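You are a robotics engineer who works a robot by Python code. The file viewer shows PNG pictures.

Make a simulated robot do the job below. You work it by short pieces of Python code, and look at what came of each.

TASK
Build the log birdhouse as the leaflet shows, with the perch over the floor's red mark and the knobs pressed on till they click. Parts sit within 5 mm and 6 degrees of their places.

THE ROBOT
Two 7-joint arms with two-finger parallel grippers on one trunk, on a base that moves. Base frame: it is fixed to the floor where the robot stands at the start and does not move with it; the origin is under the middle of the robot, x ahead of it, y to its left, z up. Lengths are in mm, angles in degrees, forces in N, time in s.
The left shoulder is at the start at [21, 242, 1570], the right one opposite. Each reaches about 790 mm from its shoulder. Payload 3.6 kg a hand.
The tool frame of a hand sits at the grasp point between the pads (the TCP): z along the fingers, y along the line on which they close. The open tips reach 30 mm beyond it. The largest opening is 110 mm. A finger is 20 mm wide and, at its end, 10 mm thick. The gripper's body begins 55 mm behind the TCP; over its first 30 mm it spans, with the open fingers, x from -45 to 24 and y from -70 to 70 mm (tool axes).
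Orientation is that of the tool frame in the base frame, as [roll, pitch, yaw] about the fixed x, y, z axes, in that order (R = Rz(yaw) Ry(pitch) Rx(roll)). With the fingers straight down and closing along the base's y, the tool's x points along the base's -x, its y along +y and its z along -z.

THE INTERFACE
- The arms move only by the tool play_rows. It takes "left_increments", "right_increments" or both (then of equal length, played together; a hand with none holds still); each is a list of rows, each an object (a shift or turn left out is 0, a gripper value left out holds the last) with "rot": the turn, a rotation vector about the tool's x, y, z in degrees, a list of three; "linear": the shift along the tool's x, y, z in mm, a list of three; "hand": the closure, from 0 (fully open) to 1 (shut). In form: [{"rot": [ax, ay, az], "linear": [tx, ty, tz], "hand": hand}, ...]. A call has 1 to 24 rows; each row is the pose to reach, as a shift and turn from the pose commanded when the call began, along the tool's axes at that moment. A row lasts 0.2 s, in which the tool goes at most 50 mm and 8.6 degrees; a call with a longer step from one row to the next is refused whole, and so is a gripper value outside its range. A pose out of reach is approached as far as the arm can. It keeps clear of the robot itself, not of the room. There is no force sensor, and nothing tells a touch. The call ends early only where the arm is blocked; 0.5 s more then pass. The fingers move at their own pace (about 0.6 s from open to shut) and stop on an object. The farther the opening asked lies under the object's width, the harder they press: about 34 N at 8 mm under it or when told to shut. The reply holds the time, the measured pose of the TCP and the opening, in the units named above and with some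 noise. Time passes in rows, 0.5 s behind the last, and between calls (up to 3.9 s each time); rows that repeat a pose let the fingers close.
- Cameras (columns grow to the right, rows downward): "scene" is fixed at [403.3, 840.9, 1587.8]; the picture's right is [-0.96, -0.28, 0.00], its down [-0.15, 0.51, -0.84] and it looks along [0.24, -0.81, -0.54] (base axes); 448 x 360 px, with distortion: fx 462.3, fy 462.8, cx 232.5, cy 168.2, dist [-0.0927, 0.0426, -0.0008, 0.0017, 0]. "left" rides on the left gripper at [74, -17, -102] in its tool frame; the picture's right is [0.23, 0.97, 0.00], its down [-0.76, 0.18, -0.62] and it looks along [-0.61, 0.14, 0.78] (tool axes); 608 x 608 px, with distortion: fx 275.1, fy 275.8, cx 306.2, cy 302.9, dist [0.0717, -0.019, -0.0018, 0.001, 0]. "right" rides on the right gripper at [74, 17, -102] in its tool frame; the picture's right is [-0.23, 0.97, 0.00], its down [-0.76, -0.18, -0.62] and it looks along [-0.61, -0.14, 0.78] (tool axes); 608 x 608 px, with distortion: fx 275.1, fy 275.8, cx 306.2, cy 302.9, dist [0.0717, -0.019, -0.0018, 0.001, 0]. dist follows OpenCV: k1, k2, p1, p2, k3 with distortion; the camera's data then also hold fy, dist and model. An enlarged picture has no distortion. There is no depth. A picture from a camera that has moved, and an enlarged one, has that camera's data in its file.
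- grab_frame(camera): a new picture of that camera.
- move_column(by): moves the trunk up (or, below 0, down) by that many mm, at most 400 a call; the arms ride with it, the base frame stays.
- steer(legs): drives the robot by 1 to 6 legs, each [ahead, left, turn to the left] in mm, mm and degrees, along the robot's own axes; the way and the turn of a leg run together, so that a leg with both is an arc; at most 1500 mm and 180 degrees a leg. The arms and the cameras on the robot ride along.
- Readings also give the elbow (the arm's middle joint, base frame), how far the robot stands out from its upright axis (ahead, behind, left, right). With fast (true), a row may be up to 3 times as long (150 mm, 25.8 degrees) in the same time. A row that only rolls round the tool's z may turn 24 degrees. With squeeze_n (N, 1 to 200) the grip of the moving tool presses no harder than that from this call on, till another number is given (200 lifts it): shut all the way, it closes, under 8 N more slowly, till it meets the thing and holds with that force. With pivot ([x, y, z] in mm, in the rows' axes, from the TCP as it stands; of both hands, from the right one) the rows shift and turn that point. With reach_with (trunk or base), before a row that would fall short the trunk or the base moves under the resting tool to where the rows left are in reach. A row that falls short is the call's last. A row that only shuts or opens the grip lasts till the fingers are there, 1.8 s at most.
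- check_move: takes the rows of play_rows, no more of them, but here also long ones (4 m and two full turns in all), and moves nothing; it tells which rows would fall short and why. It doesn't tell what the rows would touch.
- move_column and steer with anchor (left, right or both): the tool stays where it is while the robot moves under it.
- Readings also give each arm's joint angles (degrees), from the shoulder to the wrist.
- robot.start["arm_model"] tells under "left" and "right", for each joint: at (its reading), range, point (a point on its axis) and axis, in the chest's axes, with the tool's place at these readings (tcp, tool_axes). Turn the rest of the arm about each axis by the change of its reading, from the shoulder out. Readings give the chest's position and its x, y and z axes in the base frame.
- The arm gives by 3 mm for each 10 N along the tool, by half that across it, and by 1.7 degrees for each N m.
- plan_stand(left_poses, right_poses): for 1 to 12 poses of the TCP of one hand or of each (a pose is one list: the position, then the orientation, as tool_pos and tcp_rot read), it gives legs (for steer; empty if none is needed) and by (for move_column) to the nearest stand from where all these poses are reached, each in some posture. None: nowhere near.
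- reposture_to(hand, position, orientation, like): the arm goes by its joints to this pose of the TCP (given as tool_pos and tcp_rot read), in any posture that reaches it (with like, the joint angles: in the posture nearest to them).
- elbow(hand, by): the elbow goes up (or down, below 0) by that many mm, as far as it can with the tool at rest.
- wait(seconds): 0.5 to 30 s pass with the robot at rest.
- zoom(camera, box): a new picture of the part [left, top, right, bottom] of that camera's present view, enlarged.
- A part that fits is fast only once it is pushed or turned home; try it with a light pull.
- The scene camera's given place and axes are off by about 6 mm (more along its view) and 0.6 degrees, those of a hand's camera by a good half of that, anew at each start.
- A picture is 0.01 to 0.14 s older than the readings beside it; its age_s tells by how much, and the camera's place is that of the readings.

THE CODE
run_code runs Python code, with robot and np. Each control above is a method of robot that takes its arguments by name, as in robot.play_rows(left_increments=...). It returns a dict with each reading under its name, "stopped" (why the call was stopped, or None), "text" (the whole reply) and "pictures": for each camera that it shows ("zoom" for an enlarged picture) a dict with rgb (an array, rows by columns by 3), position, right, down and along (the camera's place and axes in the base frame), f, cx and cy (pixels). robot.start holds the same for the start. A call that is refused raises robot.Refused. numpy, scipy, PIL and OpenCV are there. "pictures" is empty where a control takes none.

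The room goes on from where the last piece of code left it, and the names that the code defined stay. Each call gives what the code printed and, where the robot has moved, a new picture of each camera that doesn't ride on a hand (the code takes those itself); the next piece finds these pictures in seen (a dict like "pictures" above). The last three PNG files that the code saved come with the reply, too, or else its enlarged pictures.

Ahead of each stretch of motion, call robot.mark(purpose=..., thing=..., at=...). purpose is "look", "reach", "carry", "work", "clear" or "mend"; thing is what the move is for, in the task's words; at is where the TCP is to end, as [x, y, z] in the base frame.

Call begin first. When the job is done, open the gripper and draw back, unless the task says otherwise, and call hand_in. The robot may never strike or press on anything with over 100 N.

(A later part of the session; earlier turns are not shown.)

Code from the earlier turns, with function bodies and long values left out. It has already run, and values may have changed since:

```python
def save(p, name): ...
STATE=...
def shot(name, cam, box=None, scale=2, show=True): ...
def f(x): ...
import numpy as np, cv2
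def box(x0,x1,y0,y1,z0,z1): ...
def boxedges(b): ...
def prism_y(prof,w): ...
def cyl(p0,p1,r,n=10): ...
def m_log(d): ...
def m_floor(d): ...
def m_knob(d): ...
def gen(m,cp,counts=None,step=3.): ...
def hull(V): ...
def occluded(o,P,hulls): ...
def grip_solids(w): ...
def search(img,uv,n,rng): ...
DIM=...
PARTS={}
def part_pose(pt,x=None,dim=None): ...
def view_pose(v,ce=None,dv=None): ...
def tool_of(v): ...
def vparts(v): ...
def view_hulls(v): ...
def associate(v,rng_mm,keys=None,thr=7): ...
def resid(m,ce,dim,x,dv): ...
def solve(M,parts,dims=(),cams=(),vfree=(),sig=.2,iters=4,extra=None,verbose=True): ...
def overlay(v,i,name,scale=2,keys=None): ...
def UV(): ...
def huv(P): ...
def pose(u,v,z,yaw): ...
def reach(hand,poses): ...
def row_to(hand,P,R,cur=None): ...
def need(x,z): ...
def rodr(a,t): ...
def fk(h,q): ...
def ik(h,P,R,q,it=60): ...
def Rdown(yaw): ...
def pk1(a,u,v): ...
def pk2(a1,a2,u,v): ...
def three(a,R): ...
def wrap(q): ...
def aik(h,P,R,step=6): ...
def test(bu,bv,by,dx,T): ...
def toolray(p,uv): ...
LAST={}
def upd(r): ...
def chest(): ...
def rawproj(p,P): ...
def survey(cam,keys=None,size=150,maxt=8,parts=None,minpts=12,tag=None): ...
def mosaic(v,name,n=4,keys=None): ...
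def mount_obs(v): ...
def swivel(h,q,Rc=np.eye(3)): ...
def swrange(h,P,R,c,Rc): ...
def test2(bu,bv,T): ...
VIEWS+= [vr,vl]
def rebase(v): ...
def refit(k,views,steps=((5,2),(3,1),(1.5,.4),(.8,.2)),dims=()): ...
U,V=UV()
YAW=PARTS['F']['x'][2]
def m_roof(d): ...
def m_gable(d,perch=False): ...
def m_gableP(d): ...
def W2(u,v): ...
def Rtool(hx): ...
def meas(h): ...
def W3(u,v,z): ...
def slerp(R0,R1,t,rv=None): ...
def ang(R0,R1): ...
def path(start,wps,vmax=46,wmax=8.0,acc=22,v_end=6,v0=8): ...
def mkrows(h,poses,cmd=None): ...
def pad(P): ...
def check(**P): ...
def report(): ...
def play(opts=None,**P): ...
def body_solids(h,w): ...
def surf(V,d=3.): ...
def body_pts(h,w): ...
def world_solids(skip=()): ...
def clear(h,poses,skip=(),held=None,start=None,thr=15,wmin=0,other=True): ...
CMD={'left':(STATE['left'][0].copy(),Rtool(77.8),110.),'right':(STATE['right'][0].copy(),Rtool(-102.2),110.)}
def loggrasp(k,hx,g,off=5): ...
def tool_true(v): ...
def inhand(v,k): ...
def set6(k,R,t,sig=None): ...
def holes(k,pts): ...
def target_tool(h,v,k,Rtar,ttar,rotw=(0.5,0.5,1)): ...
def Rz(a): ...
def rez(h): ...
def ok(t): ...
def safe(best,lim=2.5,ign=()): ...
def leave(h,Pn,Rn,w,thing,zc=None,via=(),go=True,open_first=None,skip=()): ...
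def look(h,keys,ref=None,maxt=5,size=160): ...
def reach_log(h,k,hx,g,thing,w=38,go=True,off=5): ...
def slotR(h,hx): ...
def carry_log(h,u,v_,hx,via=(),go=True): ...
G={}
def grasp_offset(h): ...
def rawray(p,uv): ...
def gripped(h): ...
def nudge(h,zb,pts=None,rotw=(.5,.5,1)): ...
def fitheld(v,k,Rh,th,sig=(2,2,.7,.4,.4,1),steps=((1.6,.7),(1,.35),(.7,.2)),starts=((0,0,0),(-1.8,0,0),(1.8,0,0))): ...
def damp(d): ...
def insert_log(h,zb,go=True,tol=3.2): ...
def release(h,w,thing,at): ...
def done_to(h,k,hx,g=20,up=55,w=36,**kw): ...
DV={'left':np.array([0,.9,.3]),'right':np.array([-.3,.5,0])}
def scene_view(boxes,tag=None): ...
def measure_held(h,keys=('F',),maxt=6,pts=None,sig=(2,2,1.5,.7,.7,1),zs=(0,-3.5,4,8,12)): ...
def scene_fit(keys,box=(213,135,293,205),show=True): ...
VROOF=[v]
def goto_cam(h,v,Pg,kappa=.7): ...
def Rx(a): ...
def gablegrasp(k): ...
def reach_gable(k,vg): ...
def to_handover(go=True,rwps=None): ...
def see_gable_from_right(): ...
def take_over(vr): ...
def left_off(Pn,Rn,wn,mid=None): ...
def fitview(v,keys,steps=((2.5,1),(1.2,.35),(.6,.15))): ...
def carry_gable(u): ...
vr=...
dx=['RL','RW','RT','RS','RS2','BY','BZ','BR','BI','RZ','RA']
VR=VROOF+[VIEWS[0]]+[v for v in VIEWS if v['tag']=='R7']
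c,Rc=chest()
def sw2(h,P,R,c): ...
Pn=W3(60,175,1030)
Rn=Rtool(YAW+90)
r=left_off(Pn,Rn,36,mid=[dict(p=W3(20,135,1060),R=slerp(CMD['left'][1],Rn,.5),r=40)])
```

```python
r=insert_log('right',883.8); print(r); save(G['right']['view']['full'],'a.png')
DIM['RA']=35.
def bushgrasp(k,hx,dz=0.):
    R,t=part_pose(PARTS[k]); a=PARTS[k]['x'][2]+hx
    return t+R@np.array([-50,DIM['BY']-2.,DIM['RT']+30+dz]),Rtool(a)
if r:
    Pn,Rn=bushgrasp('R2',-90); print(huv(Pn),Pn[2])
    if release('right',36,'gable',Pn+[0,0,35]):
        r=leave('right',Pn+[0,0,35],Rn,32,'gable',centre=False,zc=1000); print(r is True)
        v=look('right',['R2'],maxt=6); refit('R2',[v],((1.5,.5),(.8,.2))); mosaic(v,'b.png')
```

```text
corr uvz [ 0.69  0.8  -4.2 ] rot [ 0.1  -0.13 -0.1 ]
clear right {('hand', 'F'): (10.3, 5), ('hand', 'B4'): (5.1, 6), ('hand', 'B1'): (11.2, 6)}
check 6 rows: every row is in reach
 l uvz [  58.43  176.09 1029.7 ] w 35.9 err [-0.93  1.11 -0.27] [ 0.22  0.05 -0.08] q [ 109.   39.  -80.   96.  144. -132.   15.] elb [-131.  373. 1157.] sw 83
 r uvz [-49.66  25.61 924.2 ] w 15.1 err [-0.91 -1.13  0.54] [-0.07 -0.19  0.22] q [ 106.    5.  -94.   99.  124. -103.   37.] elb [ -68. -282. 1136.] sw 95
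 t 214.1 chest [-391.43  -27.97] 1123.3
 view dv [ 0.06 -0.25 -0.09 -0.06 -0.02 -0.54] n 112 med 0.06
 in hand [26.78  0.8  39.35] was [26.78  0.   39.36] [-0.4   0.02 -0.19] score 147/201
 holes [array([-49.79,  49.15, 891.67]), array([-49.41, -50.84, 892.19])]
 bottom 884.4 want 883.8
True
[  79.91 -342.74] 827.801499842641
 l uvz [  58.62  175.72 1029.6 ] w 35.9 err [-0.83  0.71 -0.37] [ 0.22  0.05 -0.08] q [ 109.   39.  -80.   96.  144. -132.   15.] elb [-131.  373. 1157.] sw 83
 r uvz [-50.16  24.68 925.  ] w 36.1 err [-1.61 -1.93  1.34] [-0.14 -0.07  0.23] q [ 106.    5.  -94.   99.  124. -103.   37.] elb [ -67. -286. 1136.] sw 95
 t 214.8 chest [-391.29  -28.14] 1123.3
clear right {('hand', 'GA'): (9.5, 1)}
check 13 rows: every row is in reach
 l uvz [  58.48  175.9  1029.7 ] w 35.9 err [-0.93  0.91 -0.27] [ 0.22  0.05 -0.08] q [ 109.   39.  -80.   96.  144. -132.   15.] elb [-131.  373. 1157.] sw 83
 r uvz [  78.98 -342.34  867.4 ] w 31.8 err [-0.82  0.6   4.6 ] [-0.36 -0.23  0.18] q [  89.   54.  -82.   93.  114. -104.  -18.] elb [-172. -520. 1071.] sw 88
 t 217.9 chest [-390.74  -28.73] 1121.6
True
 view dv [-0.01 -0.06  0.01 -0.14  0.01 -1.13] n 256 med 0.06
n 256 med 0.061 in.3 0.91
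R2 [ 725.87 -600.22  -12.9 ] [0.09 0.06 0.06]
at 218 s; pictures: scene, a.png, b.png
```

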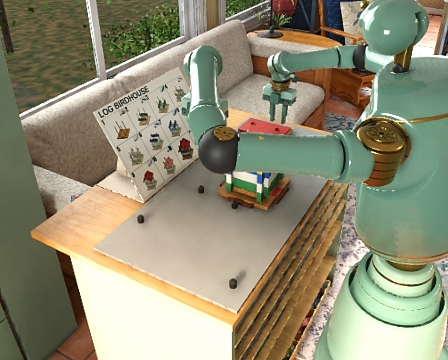

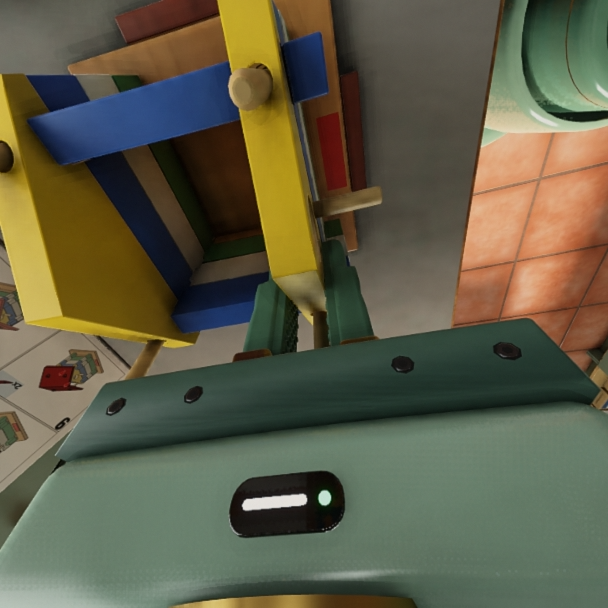

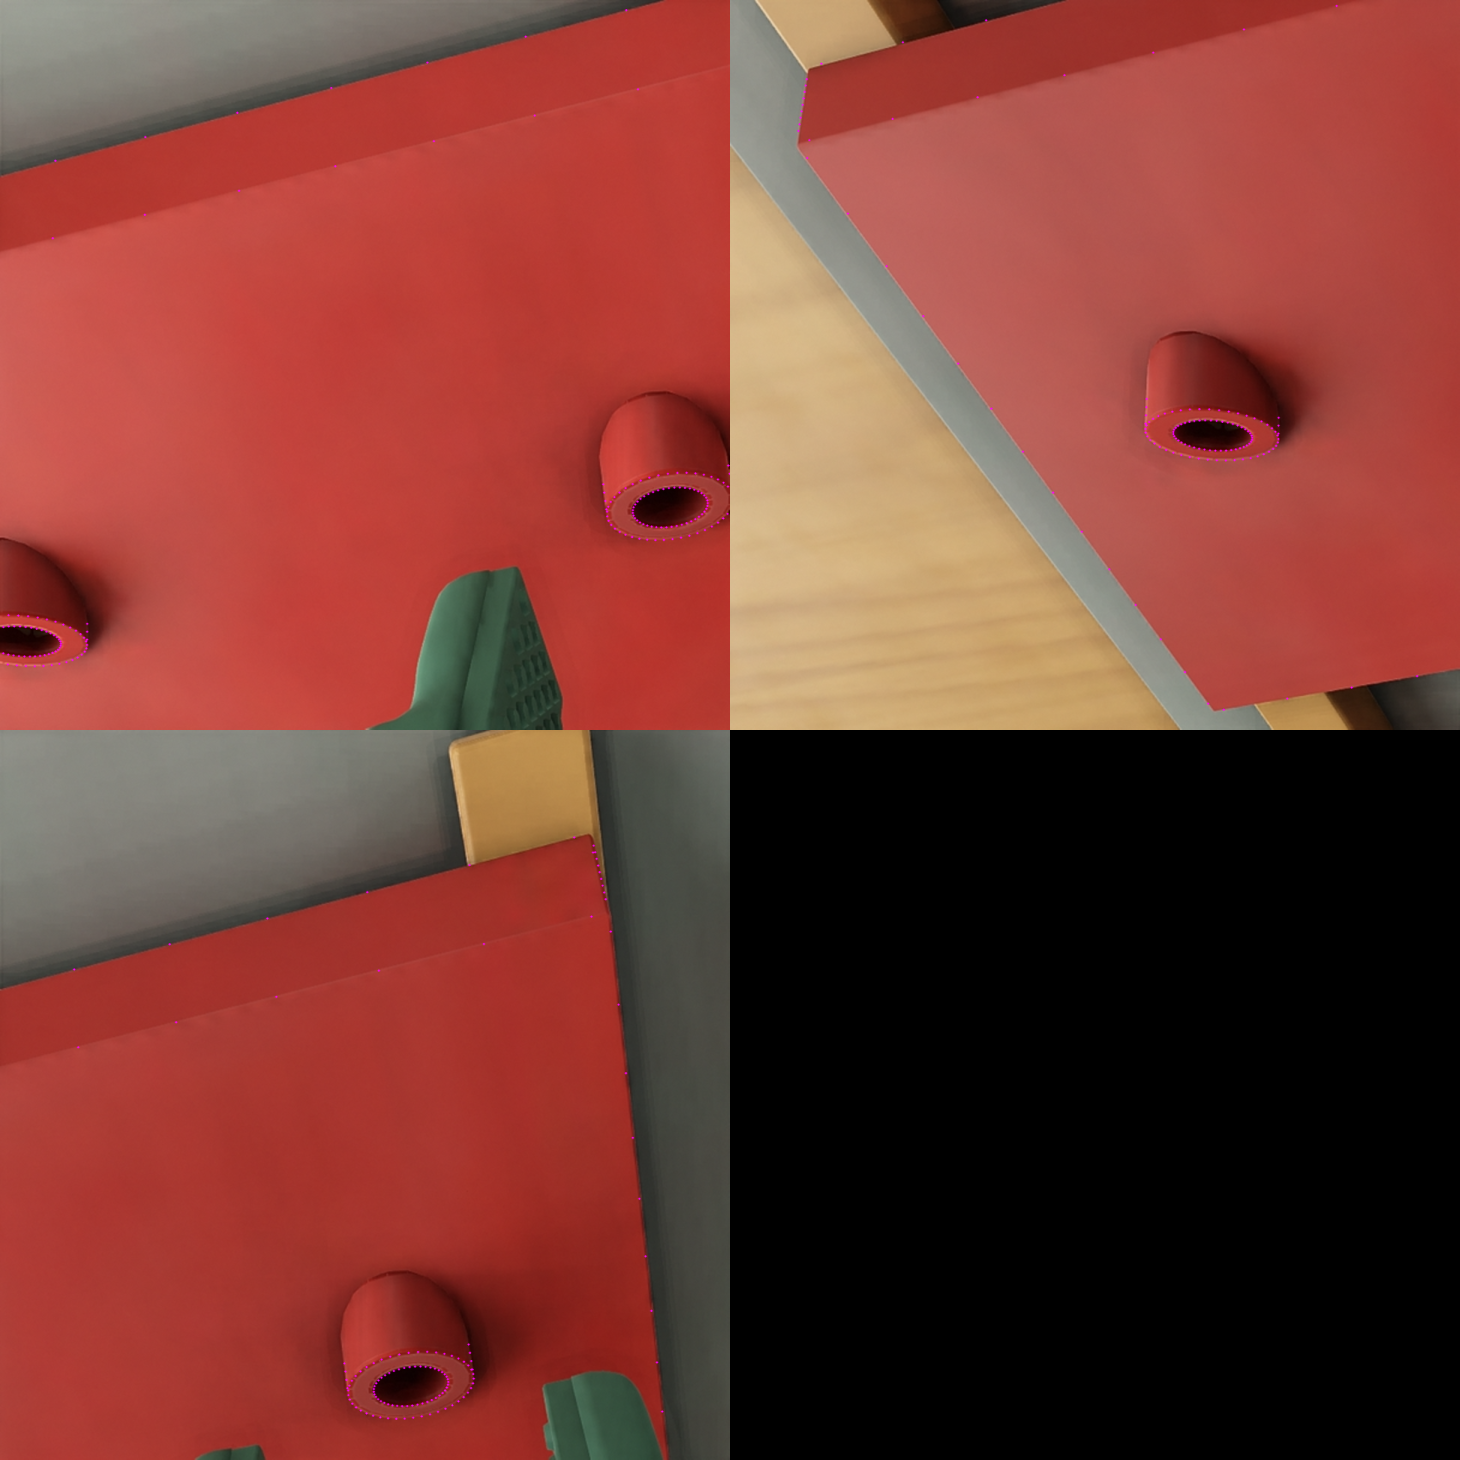

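```python
set6('GA',G['right']['Rp'],W3(-50,0,883.9))
def down_to_bush(h,k,hx,v):
    Pg,Rg=bushgrasp(k,hx,-1.); Pc=goto_cam(h,v,Pg)
    pl=path(CMD[h],[dict(p=Pc+[0,0,16],R=Rg,w=30,r=6),dict(p=Pc,v=7)],v_end=3)
    t=check(**{h:pl})
    if not ok(t): return
    robot.mark(purpose='reach',thing='roof board',at=Pg.round().tolist()); play(rezero=False,**{h:pl})
    v=look(h,[k],maxt=5); Rh,th=inhand(v,k); b=Rh@np.array([-50,DIM['BY'],DIM['BZ']])+th
    print(' bush top in hand',b,'surface z',(Rh@np.array([-50,DIM['BY'],DIM['RT']])+th)[2]); G[h]=dict(k=k,thing='roof board',Rh=Rh,th=th,view=v)
    shot('a',h,[255,215,355,315]); return v
v=down_to_bush('right','R2',-90,v)
```

```text
check 4 rows: every row is in reach
 l uvz [  58.21  175.73 1030.  ] w 35.9 err [-1.23  0.81  0.03] [ 0.22  0.05 -0.08] q [ 109.   39.  -80.   96.  144. -132.   15.] elb [-131.  373. 1157.] sw 83
 r uvz [  80.33 -345.11  831.3 ] w 30.0 err [-0.32 -2.3   4.35] [-0.14 -0.17  0.1 ] q [  84.   52.  -82.   90.  110. -100.  -22.] elb [-169. -516. 1054.] sw 88
 t 219.1 chest [-391.13  -28.82] 1121.7
 view dv [ 0.04 -0.02  0.02  1.27  0.1  -0.85] n 239 med 0.06
 bush top in hand [-3.94  1.74 27.  ] surface z 32.71121372308402
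at 219 s; pictures: scene, a.png
```

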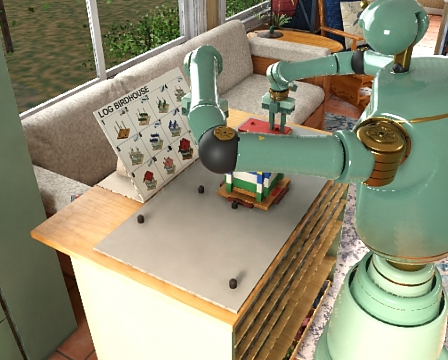

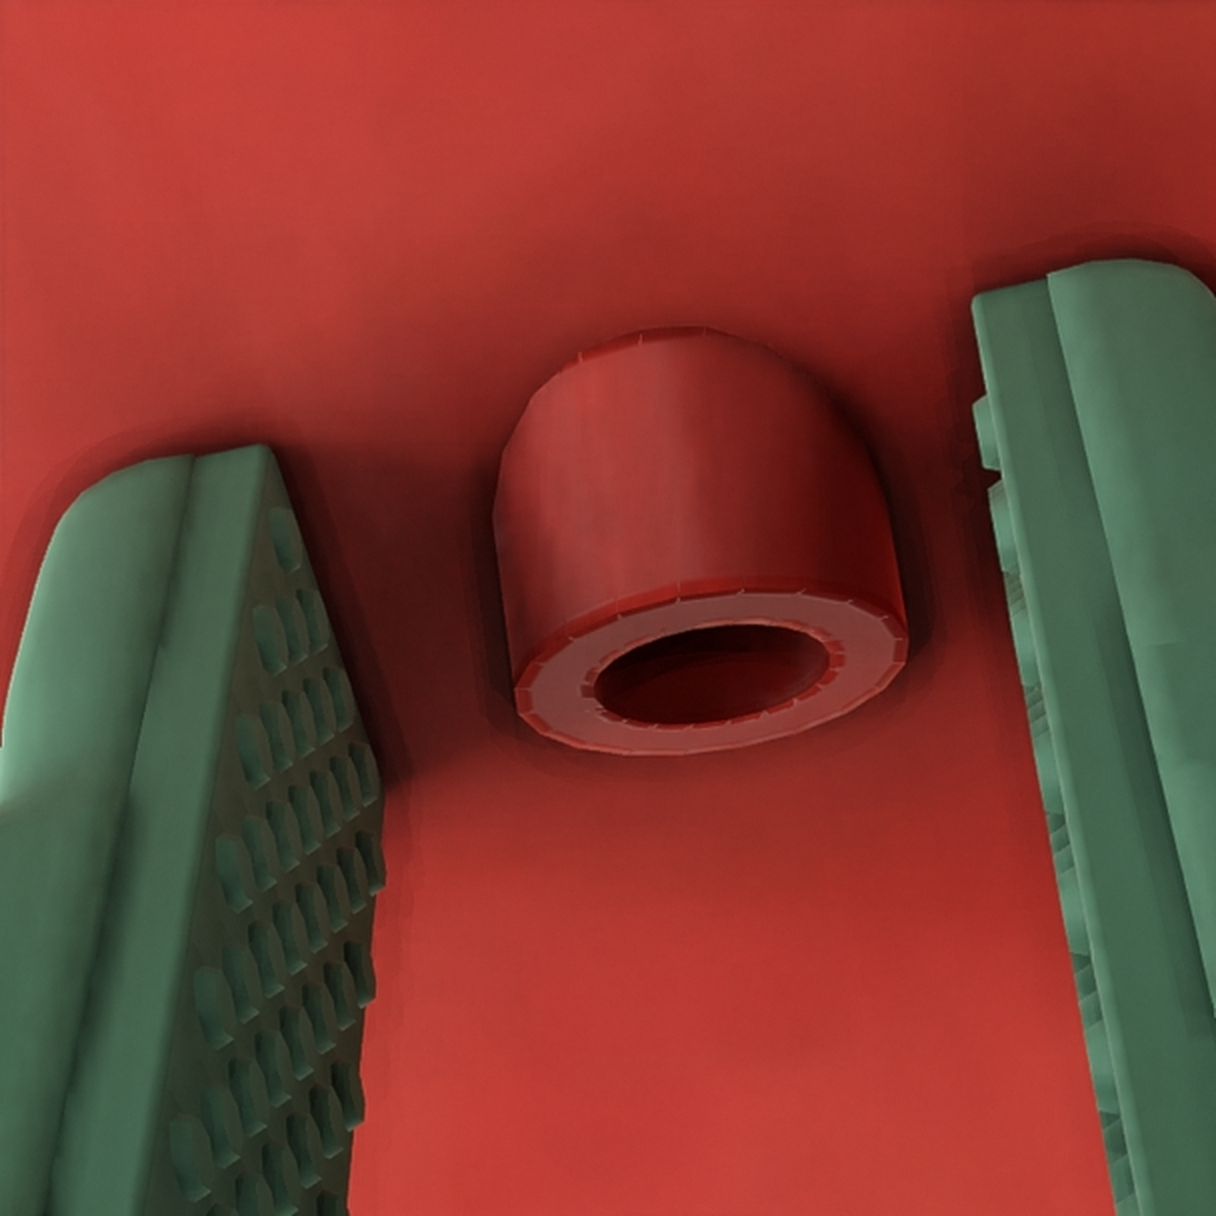

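```python
import inspect
import dis,types
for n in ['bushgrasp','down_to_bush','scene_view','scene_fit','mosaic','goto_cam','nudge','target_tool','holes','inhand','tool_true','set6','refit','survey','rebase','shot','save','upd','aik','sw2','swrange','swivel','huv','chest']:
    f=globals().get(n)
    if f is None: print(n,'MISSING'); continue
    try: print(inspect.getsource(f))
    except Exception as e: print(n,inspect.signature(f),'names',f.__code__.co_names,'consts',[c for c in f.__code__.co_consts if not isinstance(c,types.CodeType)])
report()
print({k:(PARTS[k].get('held'),PARTS[k].get('off')) for k in PARTS})
print(DIM)
```

```text
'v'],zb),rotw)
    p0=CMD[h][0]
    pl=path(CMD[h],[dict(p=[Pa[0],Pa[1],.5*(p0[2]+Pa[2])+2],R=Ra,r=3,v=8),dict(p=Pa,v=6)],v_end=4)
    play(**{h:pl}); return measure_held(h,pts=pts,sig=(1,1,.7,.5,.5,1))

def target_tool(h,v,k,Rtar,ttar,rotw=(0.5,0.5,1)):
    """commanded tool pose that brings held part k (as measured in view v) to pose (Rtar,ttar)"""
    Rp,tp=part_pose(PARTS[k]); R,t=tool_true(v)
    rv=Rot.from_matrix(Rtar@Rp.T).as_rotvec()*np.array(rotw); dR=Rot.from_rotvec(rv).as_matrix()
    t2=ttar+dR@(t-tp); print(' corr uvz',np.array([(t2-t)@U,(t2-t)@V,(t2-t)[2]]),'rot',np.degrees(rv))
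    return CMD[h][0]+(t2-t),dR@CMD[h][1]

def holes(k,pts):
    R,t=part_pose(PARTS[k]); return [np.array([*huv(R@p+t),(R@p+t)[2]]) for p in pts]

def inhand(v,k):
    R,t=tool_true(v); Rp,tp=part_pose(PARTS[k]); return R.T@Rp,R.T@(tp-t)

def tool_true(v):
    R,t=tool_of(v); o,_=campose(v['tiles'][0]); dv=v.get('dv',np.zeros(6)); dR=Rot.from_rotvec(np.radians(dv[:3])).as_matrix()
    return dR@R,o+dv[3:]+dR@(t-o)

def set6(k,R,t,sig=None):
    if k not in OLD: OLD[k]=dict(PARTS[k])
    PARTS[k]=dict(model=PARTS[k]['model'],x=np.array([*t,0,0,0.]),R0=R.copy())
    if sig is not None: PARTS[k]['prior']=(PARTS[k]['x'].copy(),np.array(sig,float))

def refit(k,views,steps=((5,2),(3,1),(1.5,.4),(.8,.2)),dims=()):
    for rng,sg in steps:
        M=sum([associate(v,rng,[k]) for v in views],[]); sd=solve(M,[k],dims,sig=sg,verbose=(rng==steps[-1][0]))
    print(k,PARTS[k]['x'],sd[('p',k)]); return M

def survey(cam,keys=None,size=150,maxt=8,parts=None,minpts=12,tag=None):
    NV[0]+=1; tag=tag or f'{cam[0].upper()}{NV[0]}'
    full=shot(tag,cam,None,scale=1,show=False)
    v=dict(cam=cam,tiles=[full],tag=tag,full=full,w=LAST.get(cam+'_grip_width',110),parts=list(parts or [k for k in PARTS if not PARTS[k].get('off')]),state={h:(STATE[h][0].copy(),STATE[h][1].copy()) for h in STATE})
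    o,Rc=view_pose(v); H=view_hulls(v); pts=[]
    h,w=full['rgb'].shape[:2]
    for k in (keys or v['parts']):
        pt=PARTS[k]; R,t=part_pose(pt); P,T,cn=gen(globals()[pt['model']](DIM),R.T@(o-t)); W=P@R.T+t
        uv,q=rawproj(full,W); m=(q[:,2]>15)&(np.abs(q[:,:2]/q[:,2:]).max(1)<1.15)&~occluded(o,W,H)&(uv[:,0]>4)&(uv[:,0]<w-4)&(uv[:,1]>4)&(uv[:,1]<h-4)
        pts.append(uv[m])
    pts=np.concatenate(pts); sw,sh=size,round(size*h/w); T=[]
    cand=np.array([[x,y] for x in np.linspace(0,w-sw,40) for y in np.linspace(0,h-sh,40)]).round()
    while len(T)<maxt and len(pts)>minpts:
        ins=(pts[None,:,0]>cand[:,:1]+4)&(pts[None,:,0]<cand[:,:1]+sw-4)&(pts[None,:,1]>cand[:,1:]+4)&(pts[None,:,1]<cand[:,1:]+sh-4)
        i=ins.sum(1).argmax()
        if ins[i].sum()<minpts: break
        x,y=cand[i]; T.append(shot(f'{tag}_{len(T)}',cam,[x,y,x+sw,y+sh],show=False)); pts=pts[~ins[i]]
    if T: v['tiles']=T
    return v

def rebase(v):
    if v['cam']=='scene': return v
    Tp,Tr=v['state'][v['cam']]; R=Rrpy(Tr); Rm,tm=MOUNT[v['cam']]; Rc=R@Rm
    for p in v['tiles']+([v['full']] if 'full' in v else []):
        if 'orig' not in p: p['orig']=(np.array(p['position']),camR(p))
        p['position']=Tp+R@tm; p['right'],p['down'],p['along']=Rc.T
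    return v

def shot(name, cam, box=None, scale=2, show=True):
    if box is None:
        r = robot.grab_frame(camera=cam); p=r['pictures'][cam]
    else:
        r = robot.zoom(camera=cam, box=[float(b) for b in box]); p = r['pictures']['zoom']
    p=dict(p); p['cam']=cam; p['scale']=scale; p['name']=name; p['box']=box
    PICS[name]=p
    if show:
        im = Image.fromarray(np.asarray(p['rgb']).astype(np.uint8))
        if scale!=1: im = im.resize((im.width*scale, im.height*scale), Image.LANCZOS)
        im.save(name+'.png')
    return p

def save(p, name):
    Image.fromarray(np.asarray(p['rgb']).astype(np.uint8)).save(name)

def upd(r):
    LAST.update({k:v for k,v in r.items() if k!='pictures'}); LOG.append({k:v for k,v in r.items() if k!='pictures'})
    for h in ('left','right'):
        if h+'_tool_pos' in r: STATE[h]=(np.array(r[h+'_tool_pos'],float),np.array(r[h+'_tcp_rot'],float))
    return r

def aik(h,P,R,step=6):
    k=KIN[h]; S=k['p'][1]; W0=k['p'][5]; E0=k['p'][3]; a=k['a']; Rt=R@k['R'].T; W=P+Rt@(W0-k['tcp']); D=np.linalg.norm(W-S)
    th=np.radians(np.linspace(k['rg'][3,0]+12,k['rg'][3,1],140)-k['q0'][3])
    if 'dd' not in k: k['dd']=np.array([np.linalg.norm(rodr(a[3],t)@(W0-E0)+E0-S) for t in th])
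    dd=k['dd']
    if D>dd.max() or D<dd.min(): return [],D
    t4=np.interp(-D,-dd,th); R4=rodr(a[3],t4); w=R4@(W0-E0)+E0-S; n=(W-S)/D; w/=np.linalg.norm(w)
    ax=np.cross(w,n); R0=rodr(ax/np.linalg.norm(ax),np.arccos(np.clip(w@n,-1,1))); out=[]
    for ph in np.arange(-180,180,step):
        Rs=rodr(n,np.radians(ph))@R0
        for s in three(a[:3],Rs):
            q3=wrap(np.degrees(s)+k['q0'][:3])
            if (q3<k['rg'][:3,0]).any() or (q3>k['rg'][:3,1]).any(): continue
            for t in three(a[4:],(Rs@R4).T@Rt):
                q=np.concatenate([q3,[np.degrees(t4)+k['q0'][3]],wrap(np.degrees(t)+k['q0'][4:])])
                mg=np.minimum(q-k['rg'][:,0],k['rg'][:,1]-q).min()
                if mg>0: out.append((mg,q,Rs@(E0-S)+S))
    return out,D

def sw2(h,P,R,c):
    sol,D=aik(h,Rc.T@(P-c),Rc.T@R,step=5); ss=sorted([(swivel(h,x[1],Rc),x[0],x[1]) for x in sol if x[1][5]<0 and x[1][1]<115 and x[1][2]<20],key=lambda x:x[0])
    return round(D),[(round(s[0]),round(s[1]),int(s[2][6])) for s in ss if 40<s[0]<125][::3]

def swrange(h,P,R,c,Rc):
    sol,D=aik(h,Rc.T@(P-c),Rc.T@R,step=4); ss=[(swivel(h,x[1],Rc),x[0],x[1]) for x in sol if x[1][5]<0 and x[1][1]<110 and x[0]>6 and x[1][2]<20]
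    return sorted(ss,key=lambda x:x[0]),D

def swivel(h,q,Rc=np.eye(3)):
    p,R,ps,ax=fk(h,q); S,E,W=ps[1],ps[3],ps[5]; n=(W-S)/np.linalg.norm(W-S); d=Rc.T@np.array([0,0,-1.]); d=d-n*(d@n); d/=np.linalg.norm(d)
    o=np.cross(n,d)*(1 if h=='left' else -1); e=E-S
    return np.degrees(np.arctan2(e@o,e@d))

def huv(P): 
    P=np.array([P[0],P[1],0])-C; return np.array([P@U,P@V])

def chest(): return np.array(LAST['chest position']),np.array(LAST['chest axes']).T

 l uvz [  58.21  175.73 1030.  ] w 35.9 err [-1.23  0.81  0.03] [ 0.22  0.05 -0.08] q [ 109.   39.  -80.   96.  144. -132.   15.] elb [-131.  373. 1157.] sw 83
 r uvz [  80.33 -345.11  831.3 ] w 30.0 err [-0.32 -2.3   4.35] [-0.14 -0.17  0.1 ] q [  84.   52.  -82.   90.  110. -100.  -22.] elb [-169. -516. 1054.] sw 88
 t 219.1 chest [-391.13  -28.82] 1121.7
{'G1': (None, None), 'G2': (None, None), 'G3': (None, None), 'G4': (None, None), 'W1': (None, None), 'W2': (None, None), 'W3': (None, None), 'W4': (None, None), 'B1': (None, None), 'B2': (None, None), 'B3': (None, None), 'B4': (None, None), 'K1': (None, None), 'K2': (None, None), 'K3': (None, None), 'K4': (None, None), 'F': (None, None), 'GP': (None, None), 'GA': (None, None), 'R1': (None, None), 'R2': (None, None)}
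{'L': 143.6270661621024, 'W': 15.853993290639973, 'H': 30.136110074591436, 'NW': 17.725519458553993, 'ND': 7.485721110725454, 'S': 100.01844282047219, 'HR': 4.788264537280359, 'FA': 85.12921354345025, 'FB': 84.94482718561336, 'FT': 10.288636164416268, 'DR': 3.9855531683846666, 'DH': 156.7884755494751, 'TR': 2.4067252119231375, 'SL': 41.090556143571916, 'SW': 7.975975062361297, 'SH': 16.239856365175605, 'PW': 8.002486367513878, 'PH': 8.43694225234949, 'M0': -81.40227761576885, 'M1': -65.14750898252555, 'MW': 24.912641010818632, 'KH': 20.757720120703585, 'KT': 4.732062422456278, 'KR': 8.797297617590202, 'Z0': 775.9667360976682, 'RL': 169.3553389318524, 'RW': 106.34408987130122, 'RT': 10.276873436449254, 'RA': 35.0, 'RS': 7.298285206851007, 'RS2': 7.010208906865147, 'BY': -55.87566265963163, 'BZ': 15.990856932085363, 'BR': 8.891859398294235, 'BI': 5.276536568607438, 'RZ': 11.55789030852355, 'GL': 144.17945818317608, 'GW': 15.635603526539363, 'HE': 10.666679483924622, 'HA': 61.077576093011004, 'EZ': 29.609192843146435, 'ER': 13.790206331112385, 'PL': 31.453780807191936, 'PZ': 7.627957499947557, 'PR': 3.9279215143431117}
at 219 s; pictures: none, as the robot has not moved
```

```python
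p=shot('a0','right',None,scale=1)
p=shot('a1','right',[206,250,406,450],scale=1)
print(p['rgb'].shape)
```

```text
(608, 608, 3)
at 219 s; pictures: a0.png, a1.png
```

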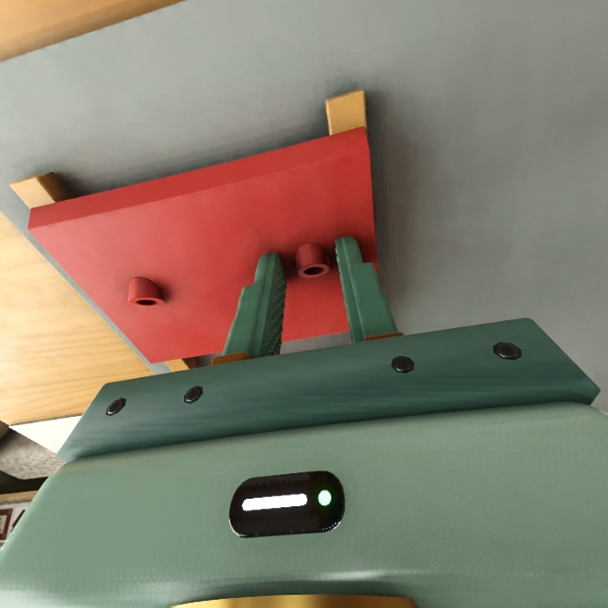

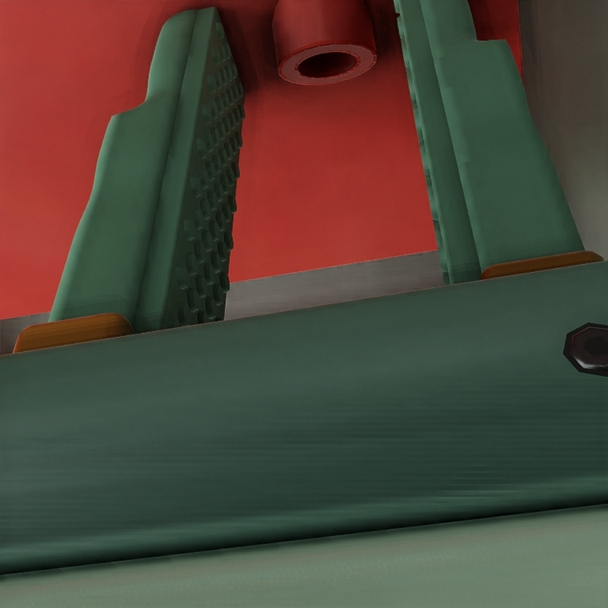

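```python
h='right';k='R2'
p0,R0,w0=CMD[h]
d=R0@np.array([-1.8,1.5,3.0])
pl=[(p0+d*.6,R0,30.),(p0+d,R0,30.)]
robot.mark(purpose='reach',thing='roof board',at=(STATE[h][0]+d).round().tolist())
s0=STATE[h][0].copy()
play(rezero=False,right=pl)
print('moved (tool axes)',R0.T@(STATE[h][0]-s0))
v=look(h,[k],maxt=5); Rh,th=inhand(v,k); b=Rh@np.array([-50,DIM['BY'],DIM['BZ']])+th
print(' bush top in hand',b,'surface z',(Rh@np.array([-50,DIM['BY'],DIM['RT']])+th)[2]); G[h].update(Rh=Rh,th=th,view=v)
shot('a',h,[255,215,375,305]);
```

```text
l uvz [  58.21  175.73 1029.8 ] w 35.9 err [-1.23  0.81 -0.17] [ 0.22  0.05 -0.08] q [ 109.   39.  -80.   96.  144. -132.   15.] elb [-132.  375. 1151.] sw 83
 r uvz [  81.32 -342.73  831.3 ] w 29.5 err [ 2.24 -2.29  7.35] [-0.26 -0.25  0.2 ] q [  84.   52.  -82.   90.  110. -100.  -21.] elb [-169. -516. 1054.] sw 88
 t 219.7 chest [-391.23  -28.84] 1121.8
moved (tool axes) [-2.38 -0.99 -0.  ]
 view dv [ 0.03  0.   -0.04 -0.36 -1.81 -0.84] n 241 med 0.06
 bush top in hand [-3.89  1.63 26.96] surface z 32.67613273196412
at 220 s; pictures: scene, a.png
```

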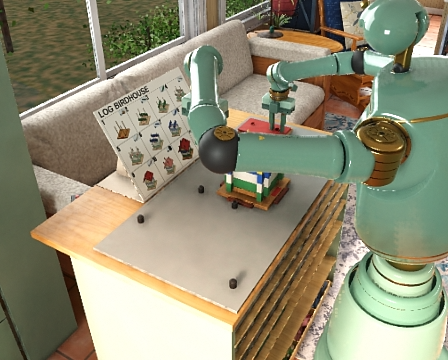

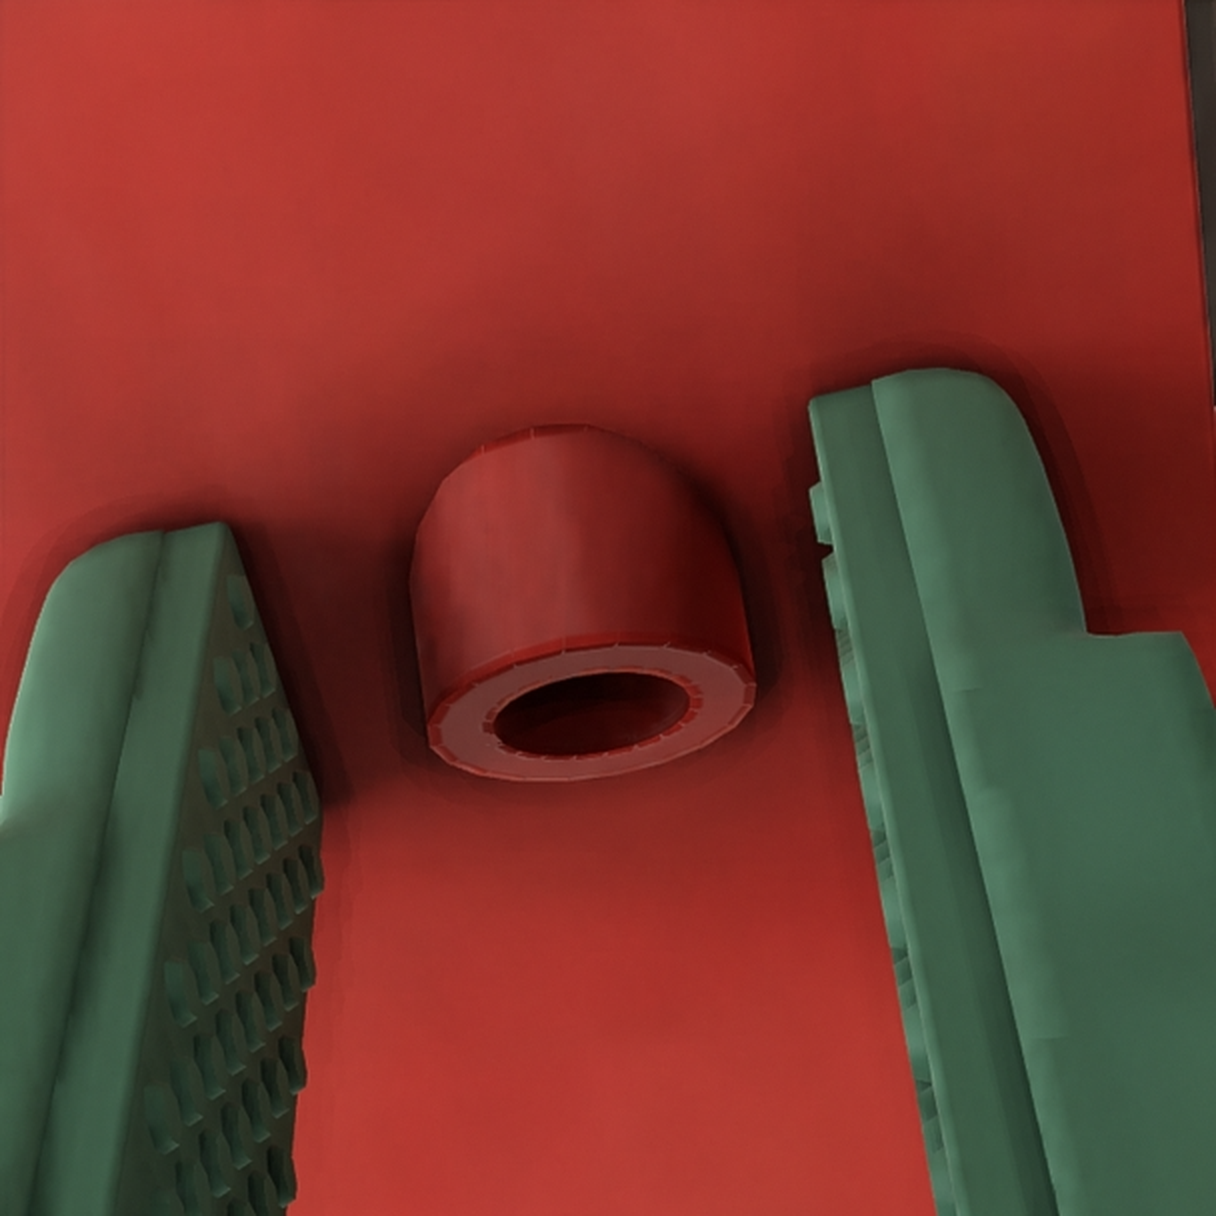

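```python
p0,R0,w0=CMD[h]
p1=np.array([*(.5*(p0+STATE[h][0]))[:2],p0[2]+4.5])
robot.mark(purpose='reach',thing='roof board',at=STATE[h][0].round().tolist())
play(rezero=False,right=[(p1,R0,30.),(p1,R0,0.)])
PARTS[k]['held']=True
def bushinfo(Rh,th):
    b=Rh@np.array([-50,DIM['BY'],DIM['BZ']])+th; n=Rh[:,2]
    print(' bush top in hand',b,'surface z %.2f'%(Rh@np.array([-50,DIM['BY'],DIM['RT']])+th)[2],'normal',n.round(3),'ridge dir',Rh[:,0].round(3))
v=look(h,[k,'F'],ref=['F'],maxt=5); Rh,th=fitheld(v,k,G[h]['Rh'],G[h]['th'],sig=(2,2,2,1.5,1.5,2),starts=((0,0,0),(0,-1.6,0))); PARTS[k]['held']=True
bushinfo(Rh,th); G[h].update(Rh=Rh,th=th,view=v)
shot('a',h,[255,215,375,305]); mosaic(v,'b.png')
```

```text
l uvz [  58.26  175.95 1029.8 ] w 35.9 err [-1.13  1.01 -0.17] [ 0.22  0.05 -0.08] q [ 109.   39.  -80.   96.  144. -132.   15.] elb [-132.  375. 1151.] sw 83
 r uvz [  80.69 -343.08  830.  ] w 16.9 err [ 0.42 -1.35  1.55] [-0.29  0.07  0.3 ] q [  84.   52.  -82.   90.  110. -100.  -21.] elb [-170. -514. 1055.] sw 88
 t 220.4 chest [-390.96  -28.68] 1121.6
 view: no reference
 in hand [-59.3  -49.77  43.18] [0.09 0.06 0.03] score 166/209
 bush top in hand [-3.56  0.36 27.12] surface z 32.84 normal [ 0. -0. -1.] ridge dir [ 0. -1.  0.]
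at 220 s; pictures: scene, a.png, b.png
```

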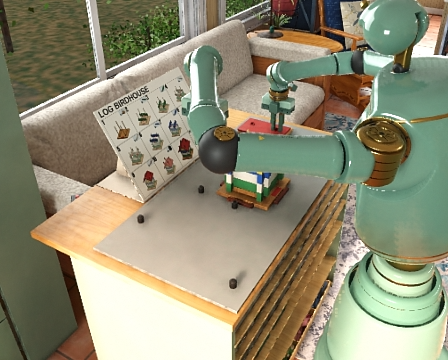

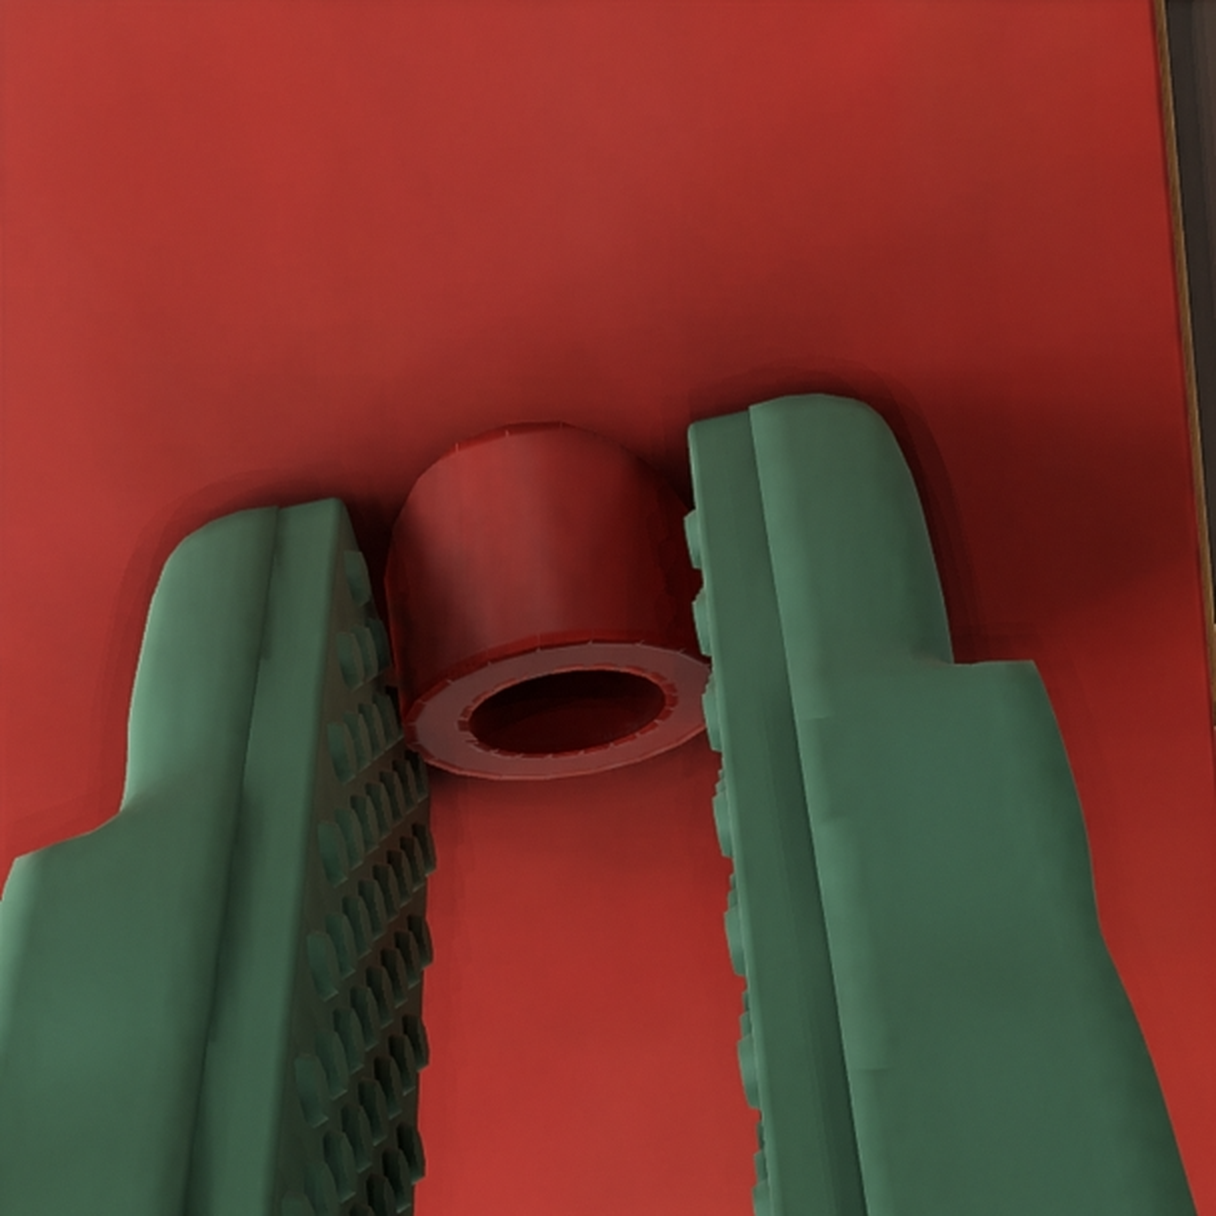

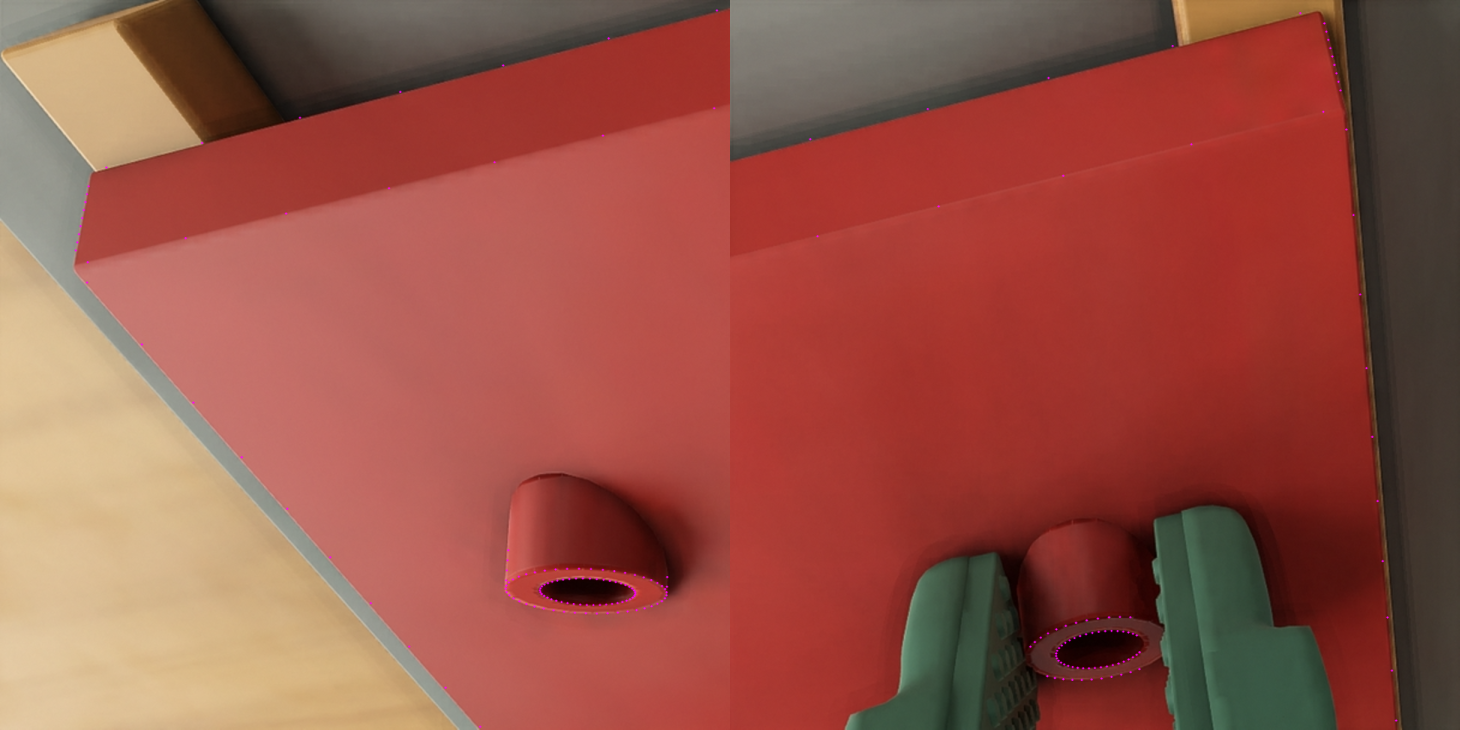

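```python
p0,R0,w0=CMD[h]
pl=[(p0+[0,0,dz],R0,0.) for dz in (2,6,12,18,22)]
robot.mark(purpose='carry',thing='roof board',at=(p0+[0,0,22]).round().tolist())
play(rezero=False,right=pl)
def remeasure(h,sig=(2,2,2,3,3,3),starts=((0,0,0),(0,0,2.5))):
    g=G[h]; k=g['k']; p,R=meas(h); set6(k,R@g['Rh'],p+R@g['th']); PARTS[k]['held']=True
    v=look(h,[k,'F'],ref=['F'],maxt=6); Rh,th=fitheld(v,k,g['Rh'],g['th'],sig=sig,steps=((3,1.5),(1.6,.7),(1,.35),(.7,.2)),starts=starts); PARTS[k]['held']=True
    bushinfo(Rh,th); g.update(Rh2=Rh,th2=th,view=v); return v
v=remeasure(h)
shot('a',h,None,scale=1); mosaic(v,'b.png')
```

```text
l uvz [  58.62  175.72 1029.7 ] w 35.9 err [-0.83  0.71 -0.27] [ 0.22  0.05 -0.08] q [ 109.   39.  -80.   96.  144. -132.   15.] elb [-131.  374. 1152.] sw 83
 r uvz [  81.05 -341.97  849.9 ] w 16.9 err [ 1.02 -0.35 -0.55] [-0.29  0.07  0.3 ] q [  87.   53.  -82.   92.  113. -103.  -19.] elb [-173. -514. 1061.] sw 88
 t 222.5 chest [-390.6   -28.91] 1121.6
 view: no reference
 in hand [-59.31 -49.79  43.23] [0.05 0.02 0.04] score 168/211
 bush top in hand [-3.61  0.39 27.2 ] surface z 32.91 normal [ 0. -0. -1.] ridge dir [ 0. -1.  0.]
at 222 s; pictures: scene, a.png, b.png
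```

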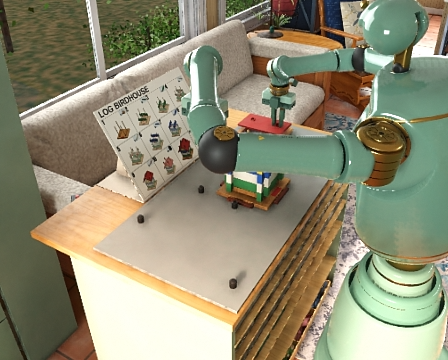

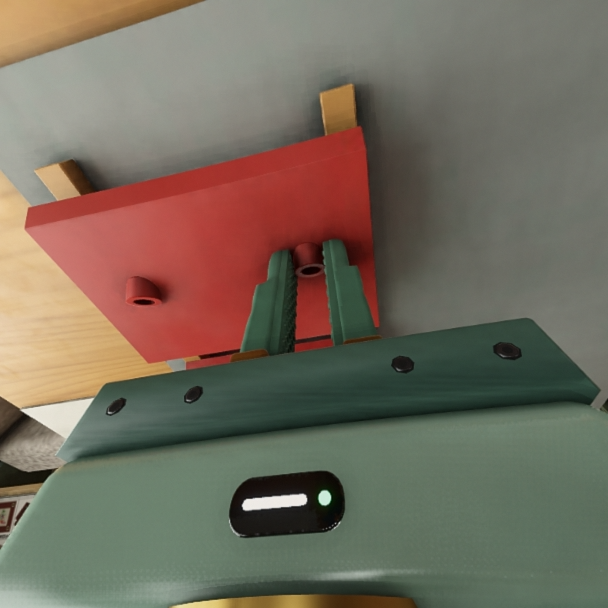

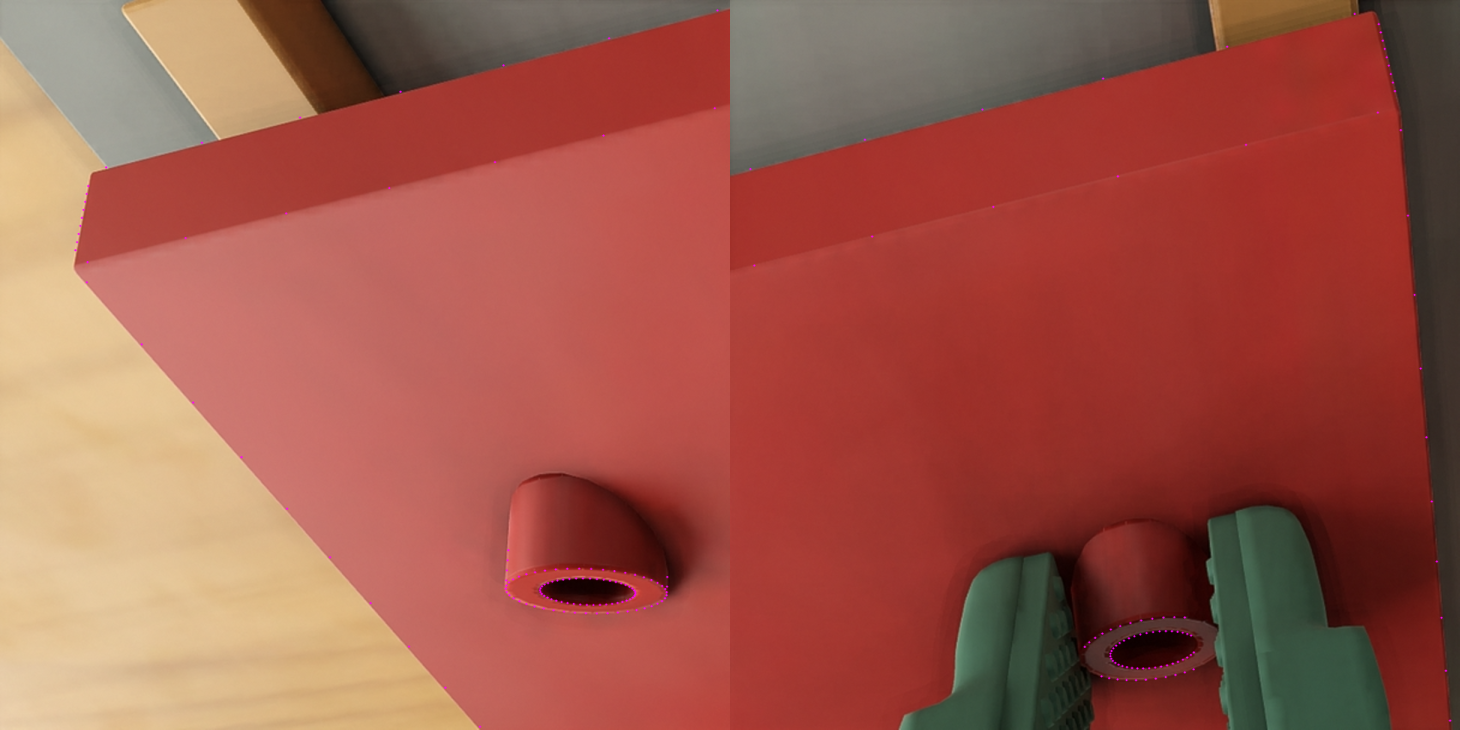

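```python
g=G[h]; g['Rh'],g['th']=g['Rh2'],g['th2']
BUSH=[np.array([s*50,DIM['BY'],DIM['BZ']]) for s in (-1,1)]
ZB=929.4
def roofseat(side):
    Rp=Rz(YAW+(0 if side<0 else 180))@Rx(35); mid=np.array([0,DIM['BY'],DIM['BZ']])
    return Rp,W3(0,50*side,ZB)-Rp@mid
def roof_tool(h,side,dz):
    Rp,tp=roofseat(side); g=G[h]; Rt=Rp@g['Rh'].T
    return tp+[0,0,dz]-Rt@g['th'],Rt
Pt,Rt=roof_tool(h,-1,46); print(huv(Pt),Pt[2],Rt.round(2),DV)
p0,R0,_=CMD[h]
wp=[dict(p=p0+[0,0,75],R=slerp(R0,Rt,.08),r=45),dict(p=Pt+[0,0,20]-75*V+15*U,R=slerp(R0,Rt,.93),r=45),dict(p=Pt+[0,0,14],R=Rt,r=9),dict(p=Pt,v=7)]
pl=path(CMD[h],wp,vmax=30,wmax=5,acc=8,v_end=4,v0=5)
b=clear(h,pl,skip=[k],held=(k,g['Rh'],g['th']),wmin=17,thr=25); t=check(right=pl)
c,Rc=chest()
for q in pl[::3]: print(np.array([*huv(q[0]),q[0][2]]).round(0),sw2(h,q[0],q[1],c))
```

```text
[-49.66 -68.53] 995.6391066563455 [[-0.18 -0.98  0.13]
 [-0.8   0.22  0.56]
 [-0.57 -0.   -0.82]] {'left': array([0. , 0.9, 0.3]), 'right': array([-0.3,  0.5,  0. ])}
clear right {('held', 'rail'): (21.4, 1), ('held', 'F'): (7.3, 18), ('hand', 'F'): (24.2, 18)}
check 18 rows: every row is in reach
[  80. -342.  858.] (461, [(41, 6, 2), (56, 26, -6), (71, 43, -12), (86, 50, -18), (101, 44, -23), (116, 21, -30)])
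[  74. -331.  921.] (449, [(51, 9, 10), (66, 32, -3), (81, 40, -12), (96, 38, -20), (111, 25, -28)])
[  36. -266.  960.] (408, [(45, 1, 31), (60, 30, 10), (75, 33, -1), (90, 33, -11), (105, 29, -21), (120, 10, -32)])
[  -4. -197.  991.] (367, [(44, 18, 31), (59, 28, 15), (74, 28, 4), (89, 28, -5), (104, 27, -16), (119, 13, -29)])
[ -38. -122. 1013.] (337, [(43, 21, 34), (58, 21, 22), (73, 21, 12), (88, 21, 2), (103, 21, -8), (118, 20, -22)])
[ -49.  -71. 1008.] (335, [(40, 20, 38), (55, 20, 27), (70, 20, 19), (85, 20, 11), (100, 20, 2), (115, 20, -9)])
at 222 s; pictures: scene
```

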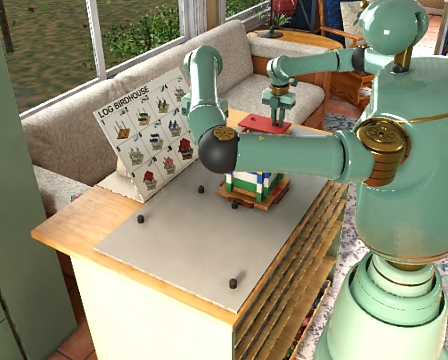

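```python
robot.mark(purpose='carry',thing='roof board',at=Pt.round().tolist())
r=play(right=pl)
print(LAST['right_grip_width'])
shot('a',h,None,scale=1);
```

```text
l uvz [  58.62  175.72 1029.6 ] w 35.9 err [-0.83  0.71 -0.37] [ 0.22  0.05 -0.08] q [ 109.   39.  -80.   96.  144. -132.   15.] elb [-131.  374. 1152.] sw 83
 r uvz [-48.98 -69.44 994.2 ] w 16.9 err [ 0.46 -1.05 -1.44] [-0.55 -0.13 -0.22] q [ 93.  41. -73. 125. 117. -80.  15.] elb [-125. -469. 1084.] sw 79
 t 227.2 chest [-390.72  -28.83] 1121.6
16.9
at 227 s; pictures: scene, a.png
```

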